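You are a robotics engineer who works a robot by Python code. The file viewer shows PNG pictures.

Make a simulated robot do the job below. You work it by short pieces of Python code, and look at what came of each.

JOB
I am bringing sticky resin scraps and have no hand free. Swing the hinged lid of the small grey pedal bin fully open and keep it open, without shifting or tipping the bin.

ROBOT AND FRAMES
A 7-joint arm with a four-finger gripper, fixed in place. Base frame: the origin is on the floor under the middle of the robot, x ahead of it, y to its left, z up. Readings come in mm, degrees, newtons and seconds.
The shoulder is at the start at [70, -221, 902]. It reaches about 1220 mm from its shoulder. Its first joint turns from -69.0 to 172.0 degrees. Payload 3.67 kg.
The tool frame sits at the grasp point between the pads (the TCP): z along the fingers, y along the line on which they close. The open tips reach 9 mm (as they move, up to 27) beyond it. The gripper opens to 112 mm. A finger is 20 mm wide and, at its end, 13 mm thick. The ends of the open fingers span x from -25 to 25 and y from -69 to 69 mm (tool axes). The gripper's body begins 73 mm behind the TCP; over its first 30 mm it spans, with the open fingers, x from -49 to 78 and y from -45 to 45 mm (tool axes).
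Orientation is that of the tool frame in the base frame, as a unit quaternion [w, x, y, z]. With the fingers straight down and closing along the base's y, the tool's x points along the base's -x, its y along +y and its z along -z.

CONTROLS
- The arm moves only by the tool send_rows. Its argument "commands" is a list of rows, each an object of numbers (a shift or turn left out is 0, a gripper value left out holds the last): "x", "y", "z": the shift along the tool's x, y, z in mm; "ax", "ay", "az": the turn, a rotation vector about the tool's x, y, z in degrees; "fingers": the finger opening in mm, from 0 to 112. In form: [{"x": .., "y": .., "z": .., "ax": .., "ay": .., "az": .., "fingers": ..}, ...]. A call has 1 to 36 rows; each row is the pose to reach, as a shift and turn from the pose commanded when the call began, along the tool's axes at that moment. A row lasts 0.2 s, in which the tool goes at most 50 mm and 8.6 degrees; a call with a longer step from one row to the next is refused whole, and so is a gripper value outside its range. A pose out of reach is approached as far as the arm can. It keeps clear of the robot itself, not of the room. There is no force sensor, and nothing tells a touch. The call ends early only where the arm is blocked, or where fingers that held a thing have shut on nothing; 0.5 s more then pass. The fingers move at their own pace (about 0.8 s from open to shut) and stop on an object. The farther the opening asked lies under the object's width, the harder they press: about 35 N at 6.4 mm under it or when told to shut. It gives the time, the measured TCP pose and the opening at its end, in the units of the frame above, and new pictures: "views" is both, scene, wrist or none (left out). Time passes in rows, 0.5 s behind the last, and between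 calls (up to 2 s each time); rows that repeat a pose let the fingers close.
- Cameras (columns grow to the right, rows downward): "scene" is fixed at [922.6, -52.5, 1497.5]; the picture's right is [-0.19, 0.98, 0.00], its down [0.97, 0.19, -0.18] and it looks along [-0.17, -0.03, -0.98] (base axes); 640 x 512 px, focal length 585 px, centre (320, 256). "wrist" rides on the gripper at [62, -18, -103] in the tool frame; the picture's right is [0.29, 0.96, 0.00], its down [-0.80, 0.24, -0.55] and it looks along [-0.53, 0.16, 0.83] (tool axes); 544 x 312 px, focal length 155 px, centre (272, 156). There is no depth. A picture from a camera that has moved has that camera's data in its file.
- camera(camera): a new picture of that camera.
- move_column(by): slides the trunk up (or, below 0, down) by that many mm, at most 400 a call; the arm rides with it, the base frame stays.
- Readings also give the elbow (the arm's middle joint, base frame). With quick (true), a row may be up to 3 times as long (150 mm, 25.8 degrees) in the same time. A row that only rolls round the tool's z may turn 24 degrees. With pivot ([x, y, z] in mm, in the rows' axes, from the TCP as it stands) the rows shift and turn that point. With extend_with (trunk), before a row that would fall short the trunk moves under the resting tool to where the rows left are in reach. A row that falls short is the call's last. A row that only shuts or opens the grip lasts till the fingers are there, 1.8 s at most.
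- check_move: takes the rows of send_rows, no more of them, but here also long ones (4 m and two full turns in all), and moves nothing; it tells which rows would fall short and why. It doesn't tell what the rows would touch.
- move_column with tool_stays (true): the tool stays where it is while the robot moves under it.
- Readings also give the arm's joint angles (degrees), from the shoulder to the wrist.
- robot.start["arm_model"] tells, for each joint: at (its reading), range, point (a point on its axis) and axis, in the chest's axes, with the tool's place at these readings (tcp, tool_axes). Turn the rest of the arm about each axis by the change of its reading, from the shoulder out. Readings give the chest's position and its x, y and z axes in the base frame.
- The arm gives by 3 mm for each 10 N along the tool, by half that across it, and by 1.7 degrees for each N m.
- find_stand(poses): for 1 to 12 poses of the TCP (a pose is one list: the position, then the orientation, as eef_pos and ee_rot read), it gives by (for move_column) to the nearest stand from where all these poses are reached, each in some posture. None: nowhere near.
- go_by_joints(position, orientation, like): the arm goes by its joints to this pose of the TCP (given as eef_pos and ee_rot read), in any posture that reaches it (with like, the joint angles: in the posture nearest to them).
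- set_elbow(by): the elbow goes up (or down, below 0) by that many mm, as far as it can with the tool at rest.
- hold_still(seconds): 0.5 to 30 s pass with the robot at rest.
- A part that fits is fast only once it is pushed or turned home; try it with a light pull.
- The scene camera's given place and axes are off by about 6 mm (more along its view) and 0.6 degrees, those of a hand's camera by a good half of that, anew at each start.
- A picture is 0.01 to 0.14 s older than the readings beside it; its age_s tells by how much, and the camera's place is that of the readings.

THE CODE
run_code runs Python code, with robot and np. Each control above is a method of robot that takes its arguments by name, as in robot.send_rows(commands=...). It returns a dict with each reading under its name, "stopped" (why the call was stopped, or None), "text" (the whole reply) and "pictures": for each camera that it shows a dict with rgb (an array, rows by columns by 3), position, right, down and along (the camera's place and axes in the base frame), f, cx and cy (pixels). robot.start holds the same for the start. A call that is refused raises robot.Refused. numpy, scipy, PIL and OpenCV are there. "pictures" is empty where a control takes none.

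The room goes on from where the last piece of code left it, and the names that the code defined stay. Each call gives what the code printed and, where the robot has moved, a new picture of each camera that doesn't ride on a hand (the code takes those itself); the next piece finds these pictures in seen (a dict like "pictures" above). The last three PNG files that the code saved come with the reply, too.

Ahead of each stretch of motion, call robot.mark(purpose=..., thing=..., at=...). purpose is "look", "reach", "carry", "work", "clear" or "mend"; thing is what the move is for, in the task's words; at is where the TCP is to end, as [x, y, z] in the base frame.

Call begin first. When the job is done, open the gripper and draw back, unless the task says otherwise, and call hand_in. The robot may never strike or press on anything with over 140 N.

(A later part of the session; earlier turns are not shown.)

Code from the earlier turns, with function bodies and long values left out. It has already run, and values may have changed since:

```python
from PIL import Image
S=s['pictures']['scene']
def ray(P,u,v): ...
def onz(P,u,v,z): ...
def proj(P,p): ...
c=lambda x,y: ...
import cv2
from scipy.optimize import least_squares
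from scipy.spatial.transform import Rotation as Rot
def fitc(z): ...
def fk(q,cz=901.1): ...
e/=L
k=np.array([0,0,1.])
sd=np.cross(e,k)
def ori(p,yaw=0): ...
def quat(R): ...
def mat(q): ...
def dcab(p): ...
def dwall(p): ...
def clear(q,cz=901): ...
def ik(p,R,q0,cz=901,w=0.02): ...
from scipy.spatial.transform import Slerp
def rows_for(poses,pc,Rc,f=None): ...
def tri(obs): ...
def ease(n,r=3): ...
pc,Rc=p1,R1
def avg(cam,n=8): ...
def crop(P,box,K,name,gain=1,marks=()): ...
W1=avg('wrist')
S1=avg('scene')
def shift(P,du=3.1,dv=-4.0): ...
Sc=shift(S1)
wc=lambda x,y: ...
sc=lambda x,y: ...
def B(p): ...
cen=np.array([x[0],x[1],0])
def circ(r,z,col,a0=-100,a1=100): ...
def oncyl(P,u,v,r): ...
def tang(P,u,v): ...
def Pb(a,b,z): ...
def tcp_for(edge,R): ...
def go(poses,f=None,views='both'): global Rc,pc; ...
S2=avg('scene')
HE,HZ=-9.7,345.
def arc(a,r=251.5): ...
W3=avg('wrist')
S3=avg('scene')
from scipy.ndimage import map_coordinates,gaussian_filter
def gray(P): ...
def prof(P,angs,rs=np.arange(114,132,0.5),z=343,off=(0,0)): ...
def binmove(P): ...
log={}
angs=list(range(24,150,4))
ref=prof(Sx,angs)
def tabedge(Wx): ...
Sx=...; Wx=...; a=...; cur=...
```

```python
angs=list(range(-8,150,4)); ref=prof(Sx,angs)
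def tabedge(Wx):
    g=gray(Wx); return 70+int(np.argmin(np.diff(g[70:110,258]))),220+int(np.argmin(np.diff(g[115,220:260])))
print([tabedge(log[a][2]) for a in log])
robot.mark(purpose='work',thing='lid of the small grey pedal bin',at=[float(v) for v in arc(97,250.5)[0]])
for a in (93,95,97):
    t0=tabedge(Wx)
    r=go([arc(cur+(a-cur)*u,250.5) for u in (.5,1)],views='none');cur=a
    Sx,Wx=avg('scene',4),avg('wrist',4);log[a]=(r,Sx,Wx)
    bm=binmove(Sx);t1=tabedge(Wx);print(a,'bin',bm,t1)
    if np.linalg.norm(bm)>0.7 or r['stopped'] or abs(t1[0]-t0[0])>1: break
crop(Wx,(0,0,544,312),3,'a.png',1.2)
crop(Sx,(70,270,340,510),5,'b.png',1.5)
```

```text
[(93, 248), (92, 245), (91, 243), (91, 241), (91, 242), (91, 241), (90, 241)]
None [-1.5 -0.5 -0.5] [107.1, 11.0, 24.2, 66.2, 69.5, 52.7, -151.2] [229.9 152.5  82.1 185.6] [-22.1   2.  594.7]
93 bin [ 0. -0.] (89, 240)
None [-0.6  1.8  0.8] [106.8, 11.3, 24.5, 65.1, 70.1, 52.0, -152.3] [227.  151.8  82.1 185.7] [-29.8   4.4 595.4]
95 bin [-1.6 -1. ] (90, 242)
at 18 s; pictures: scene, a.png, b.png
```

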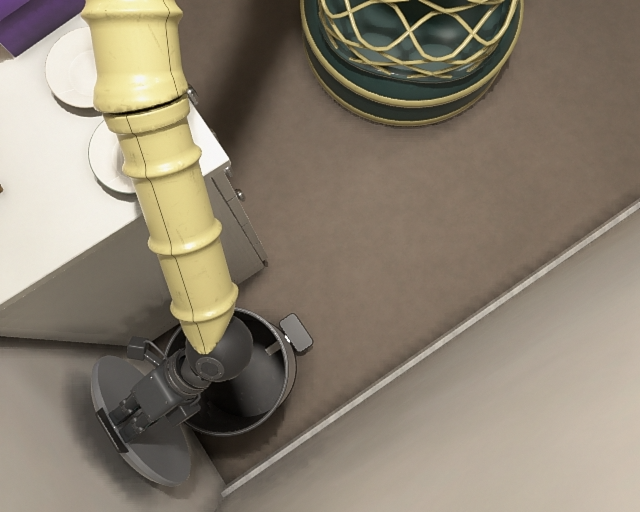

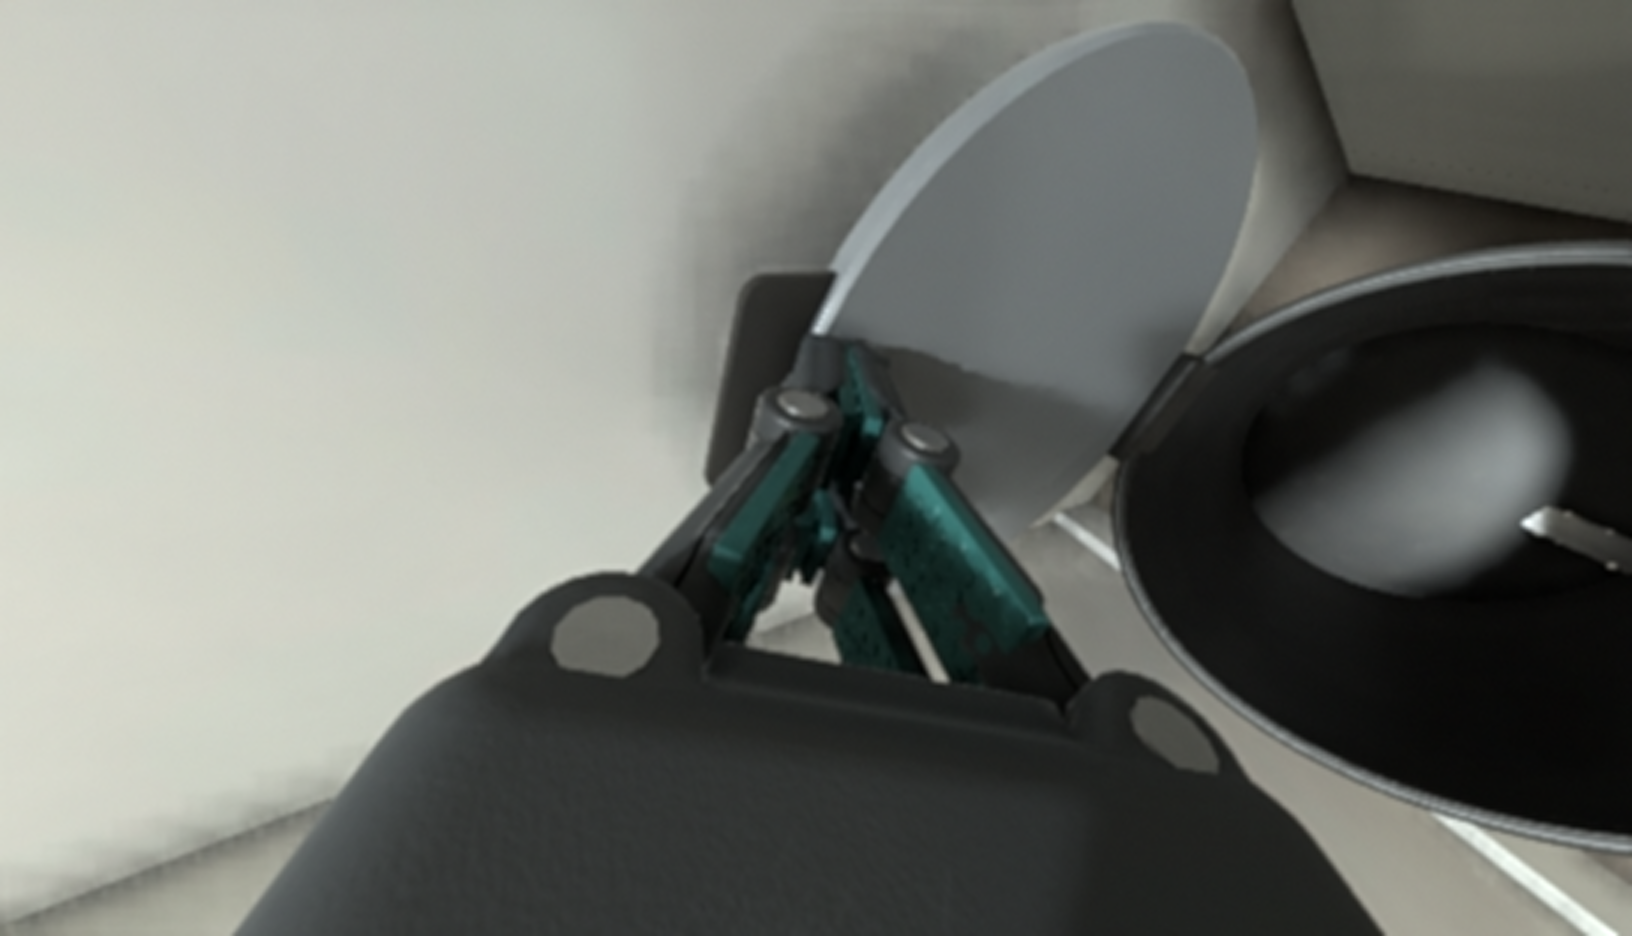

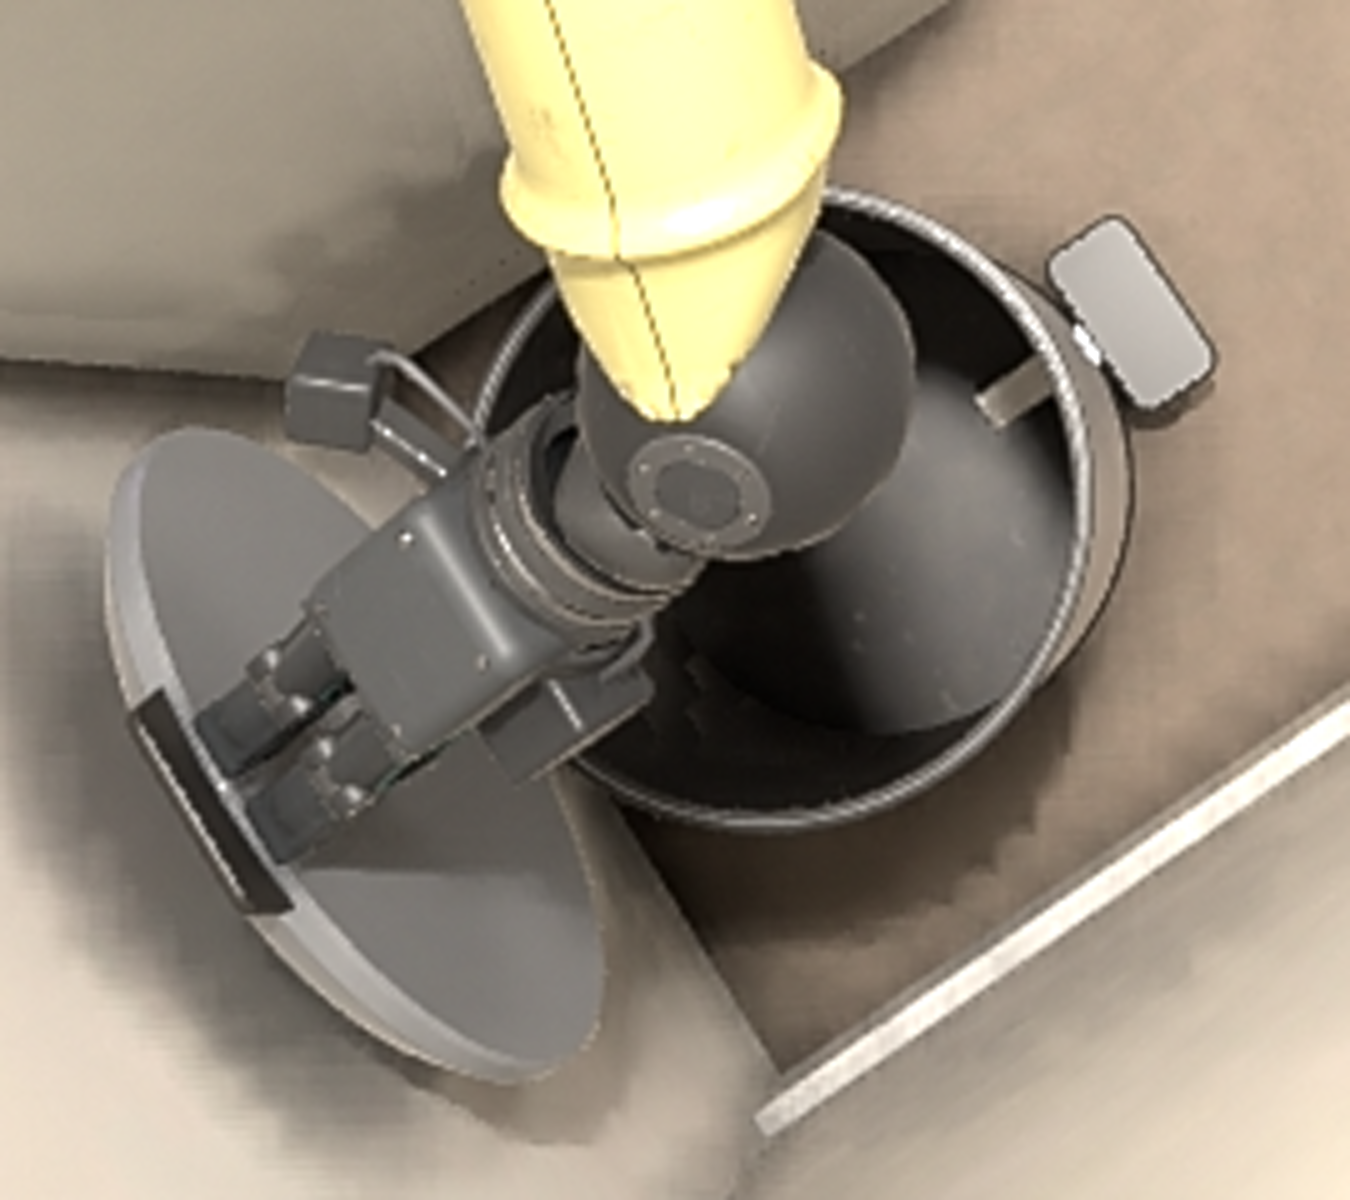

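```python
robot.mark(purpose='clear',thing='lid of the small grey pedal bin',at=[float(v) for v in arc(88,250.5)[0]])
r=go([arc(a,250.5) for a in (94.3,93,90.5,88)],views='none');cur=88
S4,W4=avg('scene',4),avg('wrist',4);print(binmove(S4),r['clock'])
crop(W4,(0,0,544,312),3,'a.png',1.2)
crop(S4,(70,270,340,510),5,'b.png',1.5)
```

```text
None [-0.4  0.1  0.5] [108.4, 10.3, 23.8, 69.6, 68.1, 54.1, -147.7] [241.5 159.6  86.  185.5] [ -0.6   3.3 595.6]
[-0.6 -2.3] 18.8
at 19 s; pictures: scene, a.png, b.png
```

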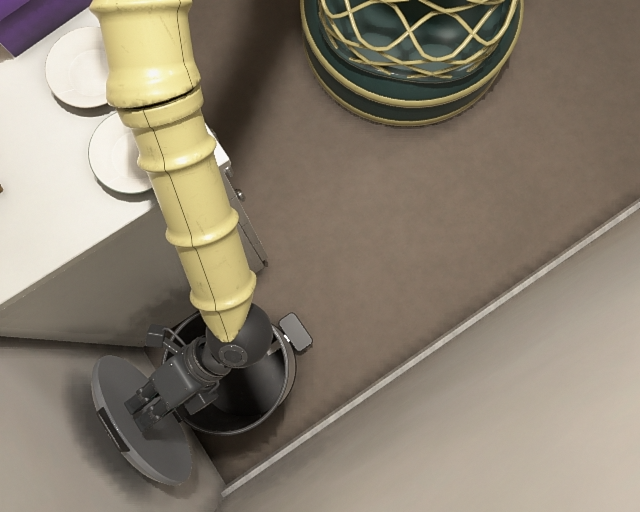

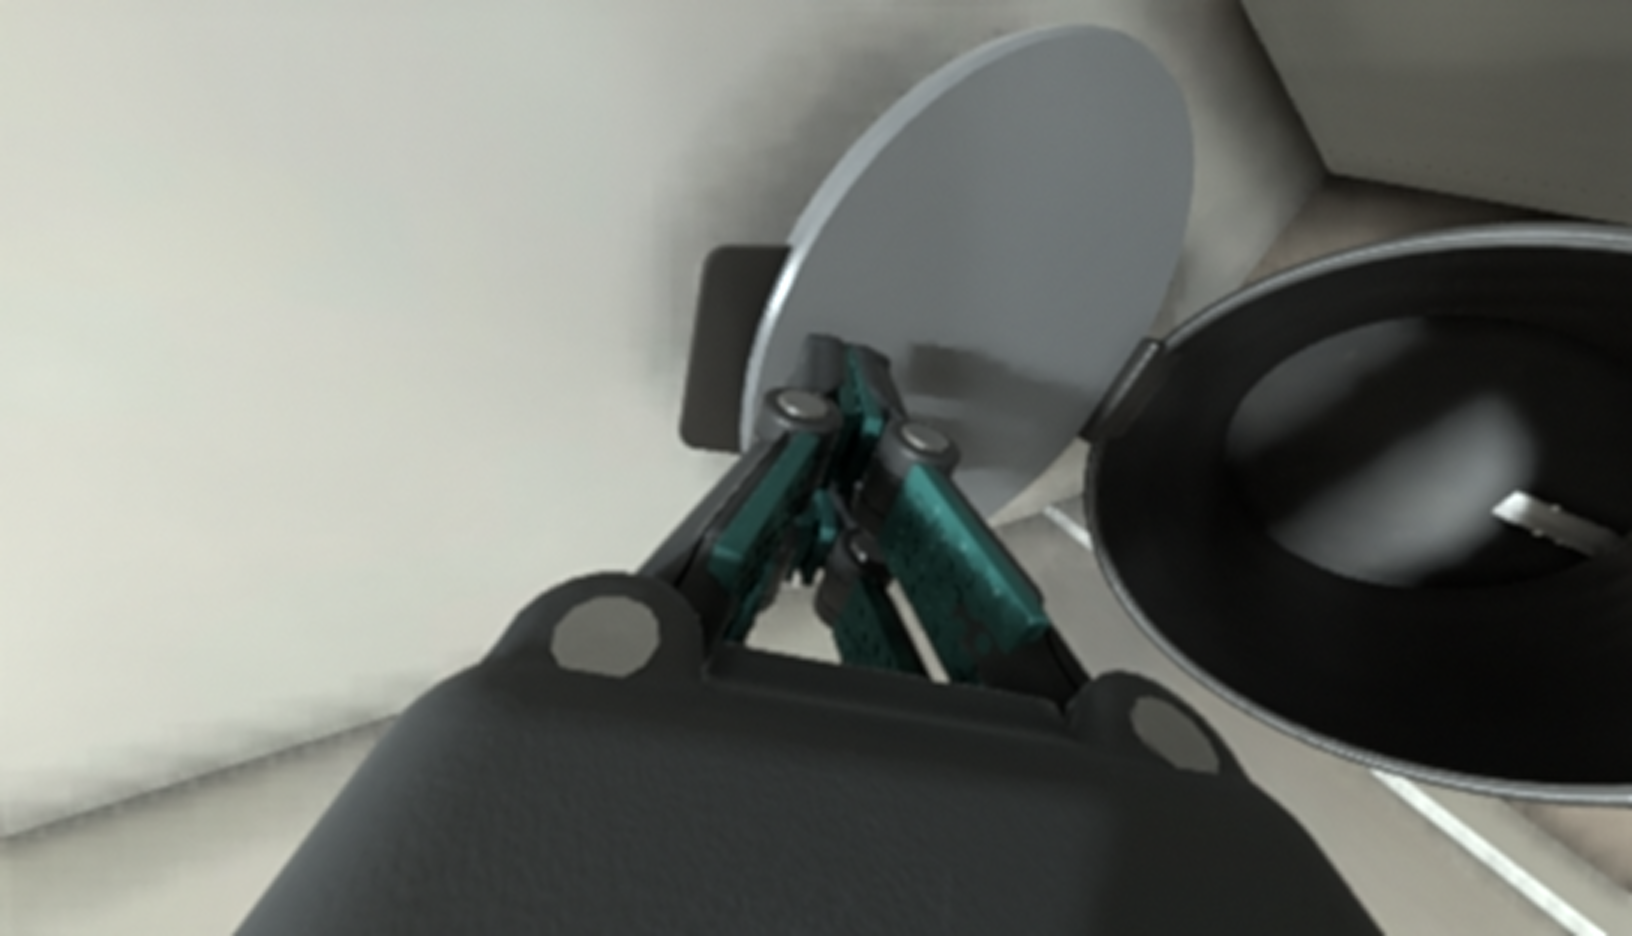

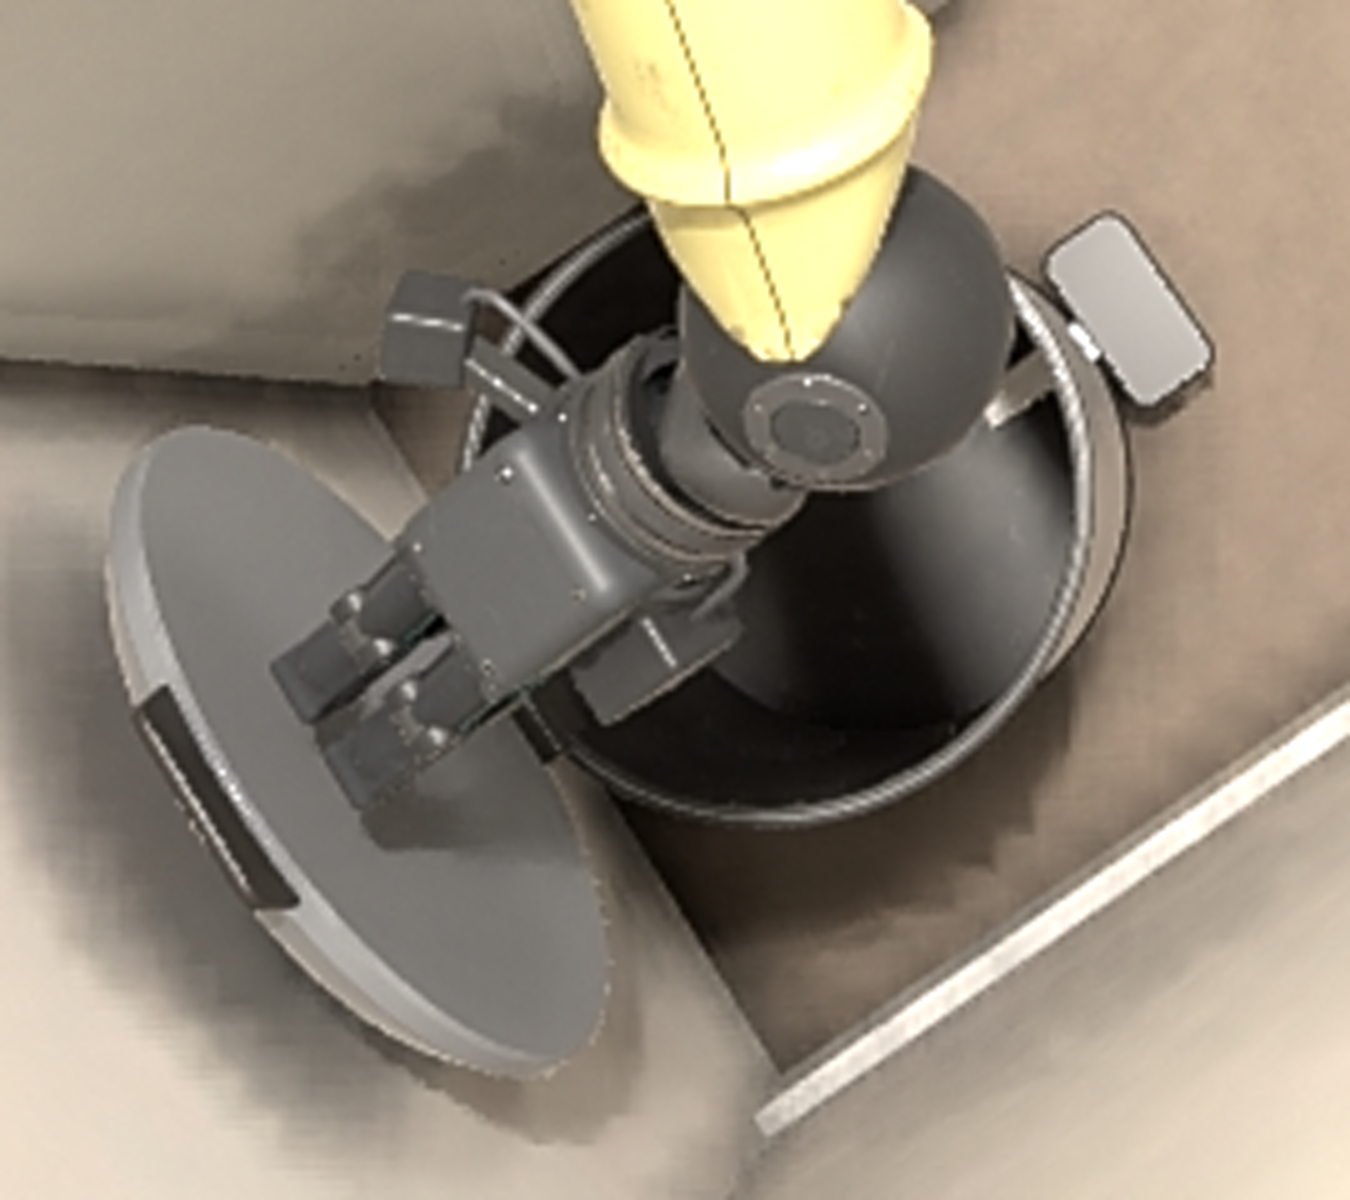

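```python
def lidshift(A,Bp):
    a=gray(A)[400:490,85:128].astype(np.float32);b=gray(Bp)[400:490,85:128].astype(np.float32)
    return cv2.findTransformECC(a,b,np.eye(2,3,dtype=np.float32),cv2.MOTION_TRANSLATION)[1][:,2]
h=robot.hold_still(seconds=2)
S5=avg('scene',4);print(h['clock'],lidshift(S4,S5)*10,lidshift(log[95][1],S5),lidshift(log[93][1],S5),binmove(S5))
crop(S5,(70,270,340,510),5,'b.png',1.5)
# plan the way back
Re=ori(40); pe=Pb(400,20,680)
sl=Slerp([0,1],Rot.from_matrix([Rc,Re]))
back=[(pc+(pe-pc)*u,sl(u).as_matrix()) for u in ease(12)]
q=np.array(r['joint angles'])
for p,R in back:
    q=ik(p,R,q);print(q,clear(q))
print(robot.check_move(commands=rows_for(back,pc,Rc))['text'])
```

```text
20.8 [-0.2 -0.2] [ 1.  -0.8] [-0.6  0.8] [-0.6 -2.3]
[ 109.2   10.1   23.8   71.4   67.8   54.9 -146.4] [246.5 162.9  87.6 185.1]
[ 110.6    9.6   24.2   74.4   67.9   56.2 -144.9] [258.1 173.   94.6 186. ]
[ 112.5    8.9   24.9   78.6   68.4   58.1 -142.8] [274.5 187.1 103.5 187.4]
[ 114.6    8.    26.    83.    69.3   60.3 -140.6] [292.1 202.9 114.3 189. ]
[ 116.5    7.    27.3   87.    70.4   62.3 -138.6] [307.6 219.4 128.2 190.7]
[ 118.2    5.8   28.7   90.5   71.8   64.3 -136.8] [322.2 236.3 147.3 192.5]
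[ 119.7    4.6   30.4   93.7   73.4   66.1 -135.1] [335.5 253.8 170.7 194.3]
[ 121.1    3.3   32.3   96.5   75.3   68.  -133.5] [348.  271.8 194.8 194.1]
[ 122.4    1.9   34.3   98.9   77.3   69.7 -131.9] [359.9 290.3 193.2 192.5]
[ 123.4    0.7   36.2  100.7   79.2   71.2 -130.6] [369.1 306.6 191.8 191.1]
[ 124.    -0.2   37.5  101.7   80.5   72.1 -129.8] [375.2 317.6 190.8 190.2]
[ 124.3   -0.6   38.2  102.2   81.1   72.6 -129.4] [378.2 323.1 190.4 189.8]
every row is in reach
at 21 s; pictures: scene, b.png
```

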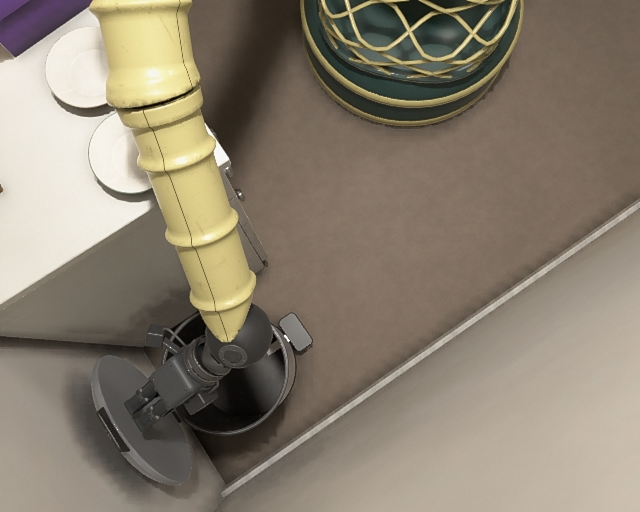

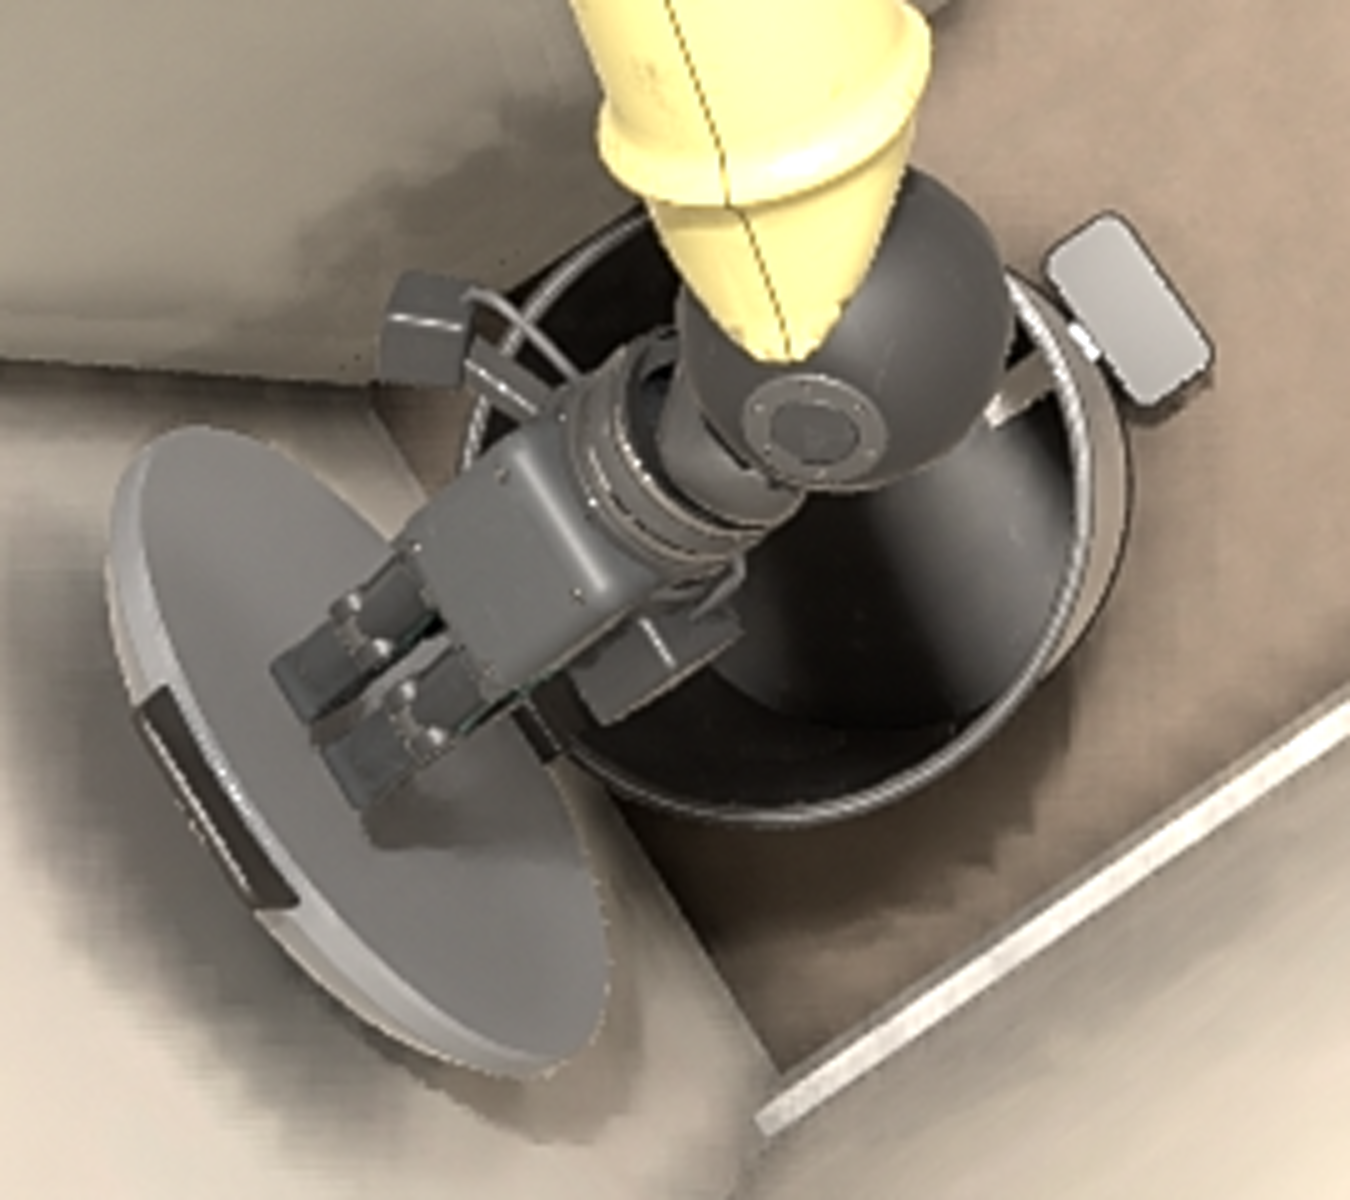

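```python
robot.mark(purpose='clear',thing='lid of the small grey pedal bin',at=[float(v) for v in pe])
r=go(back,f=[0,0,0,20,40,60,80,100,112,112,112,112])
S6,W6=avg('scene',4),avg('wrist',4);print(r['grip_width'],lidshift(S5,S6),binmove(S6))
crop(W6,(0,0,544,312),2,'a.png',1.1)
crop(S6,(70,270,340,510),4,'b.png',1.4)
Image.fromarray(np.clip(np.abs(S6['rgb']-S['rgb'])*3,0,255).astype(np.uint8)).save('c.png')
```

```text
None [-1.2 -0.5  2.3] [124.3, -0.8, 38.1, 102.3, 80.8, 72.8, -129.3] [379.4 324.1 190.8 189.9] [373.4  18.9 672.2]
111.8 [-0.1  0.1] [-0.6 -2.4]
at 23 s; pictures: scene, a.png, b.png, c.png
```

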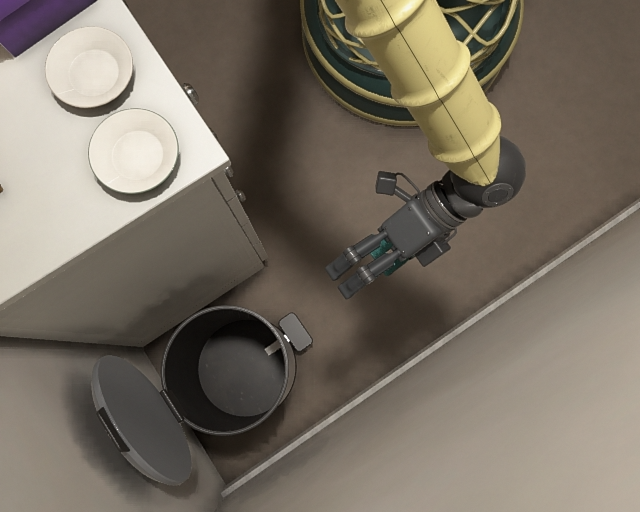

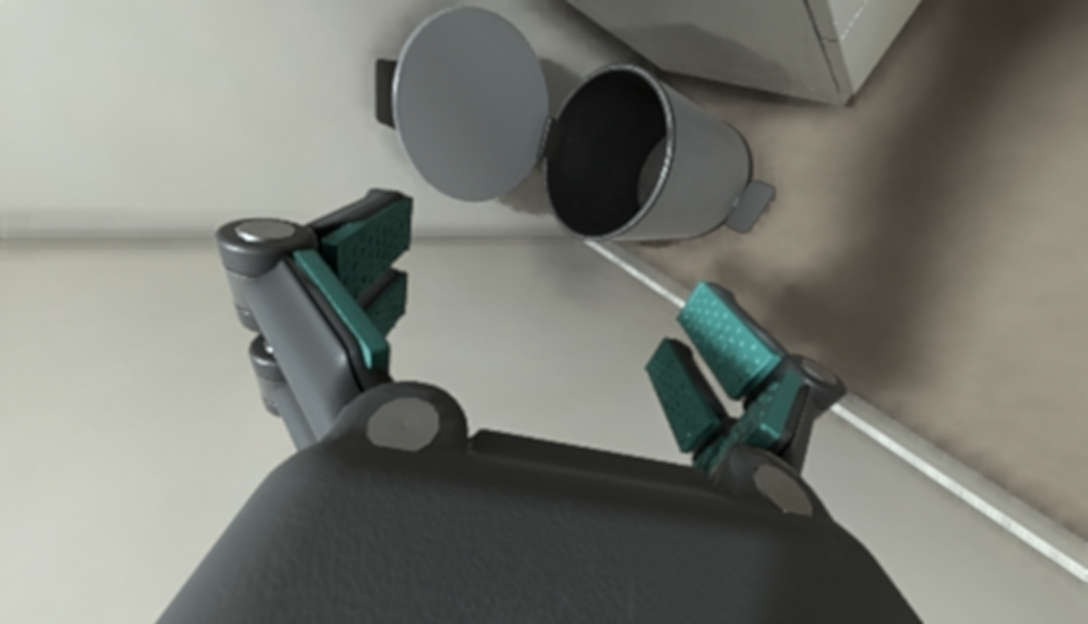

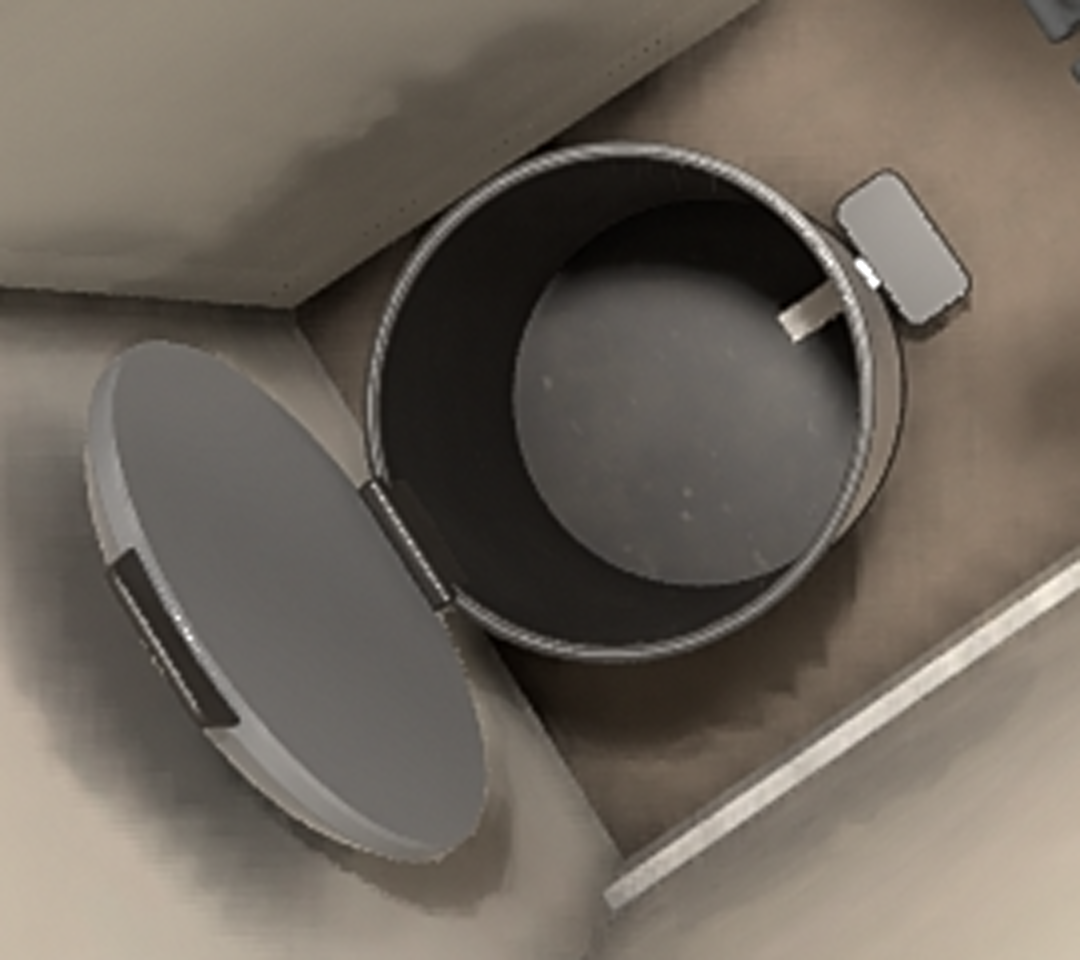

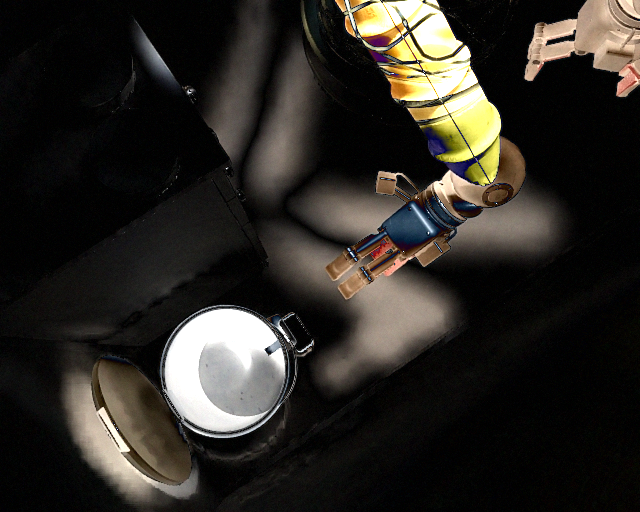

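Request:
hand_in()

```text
Handed in.
```

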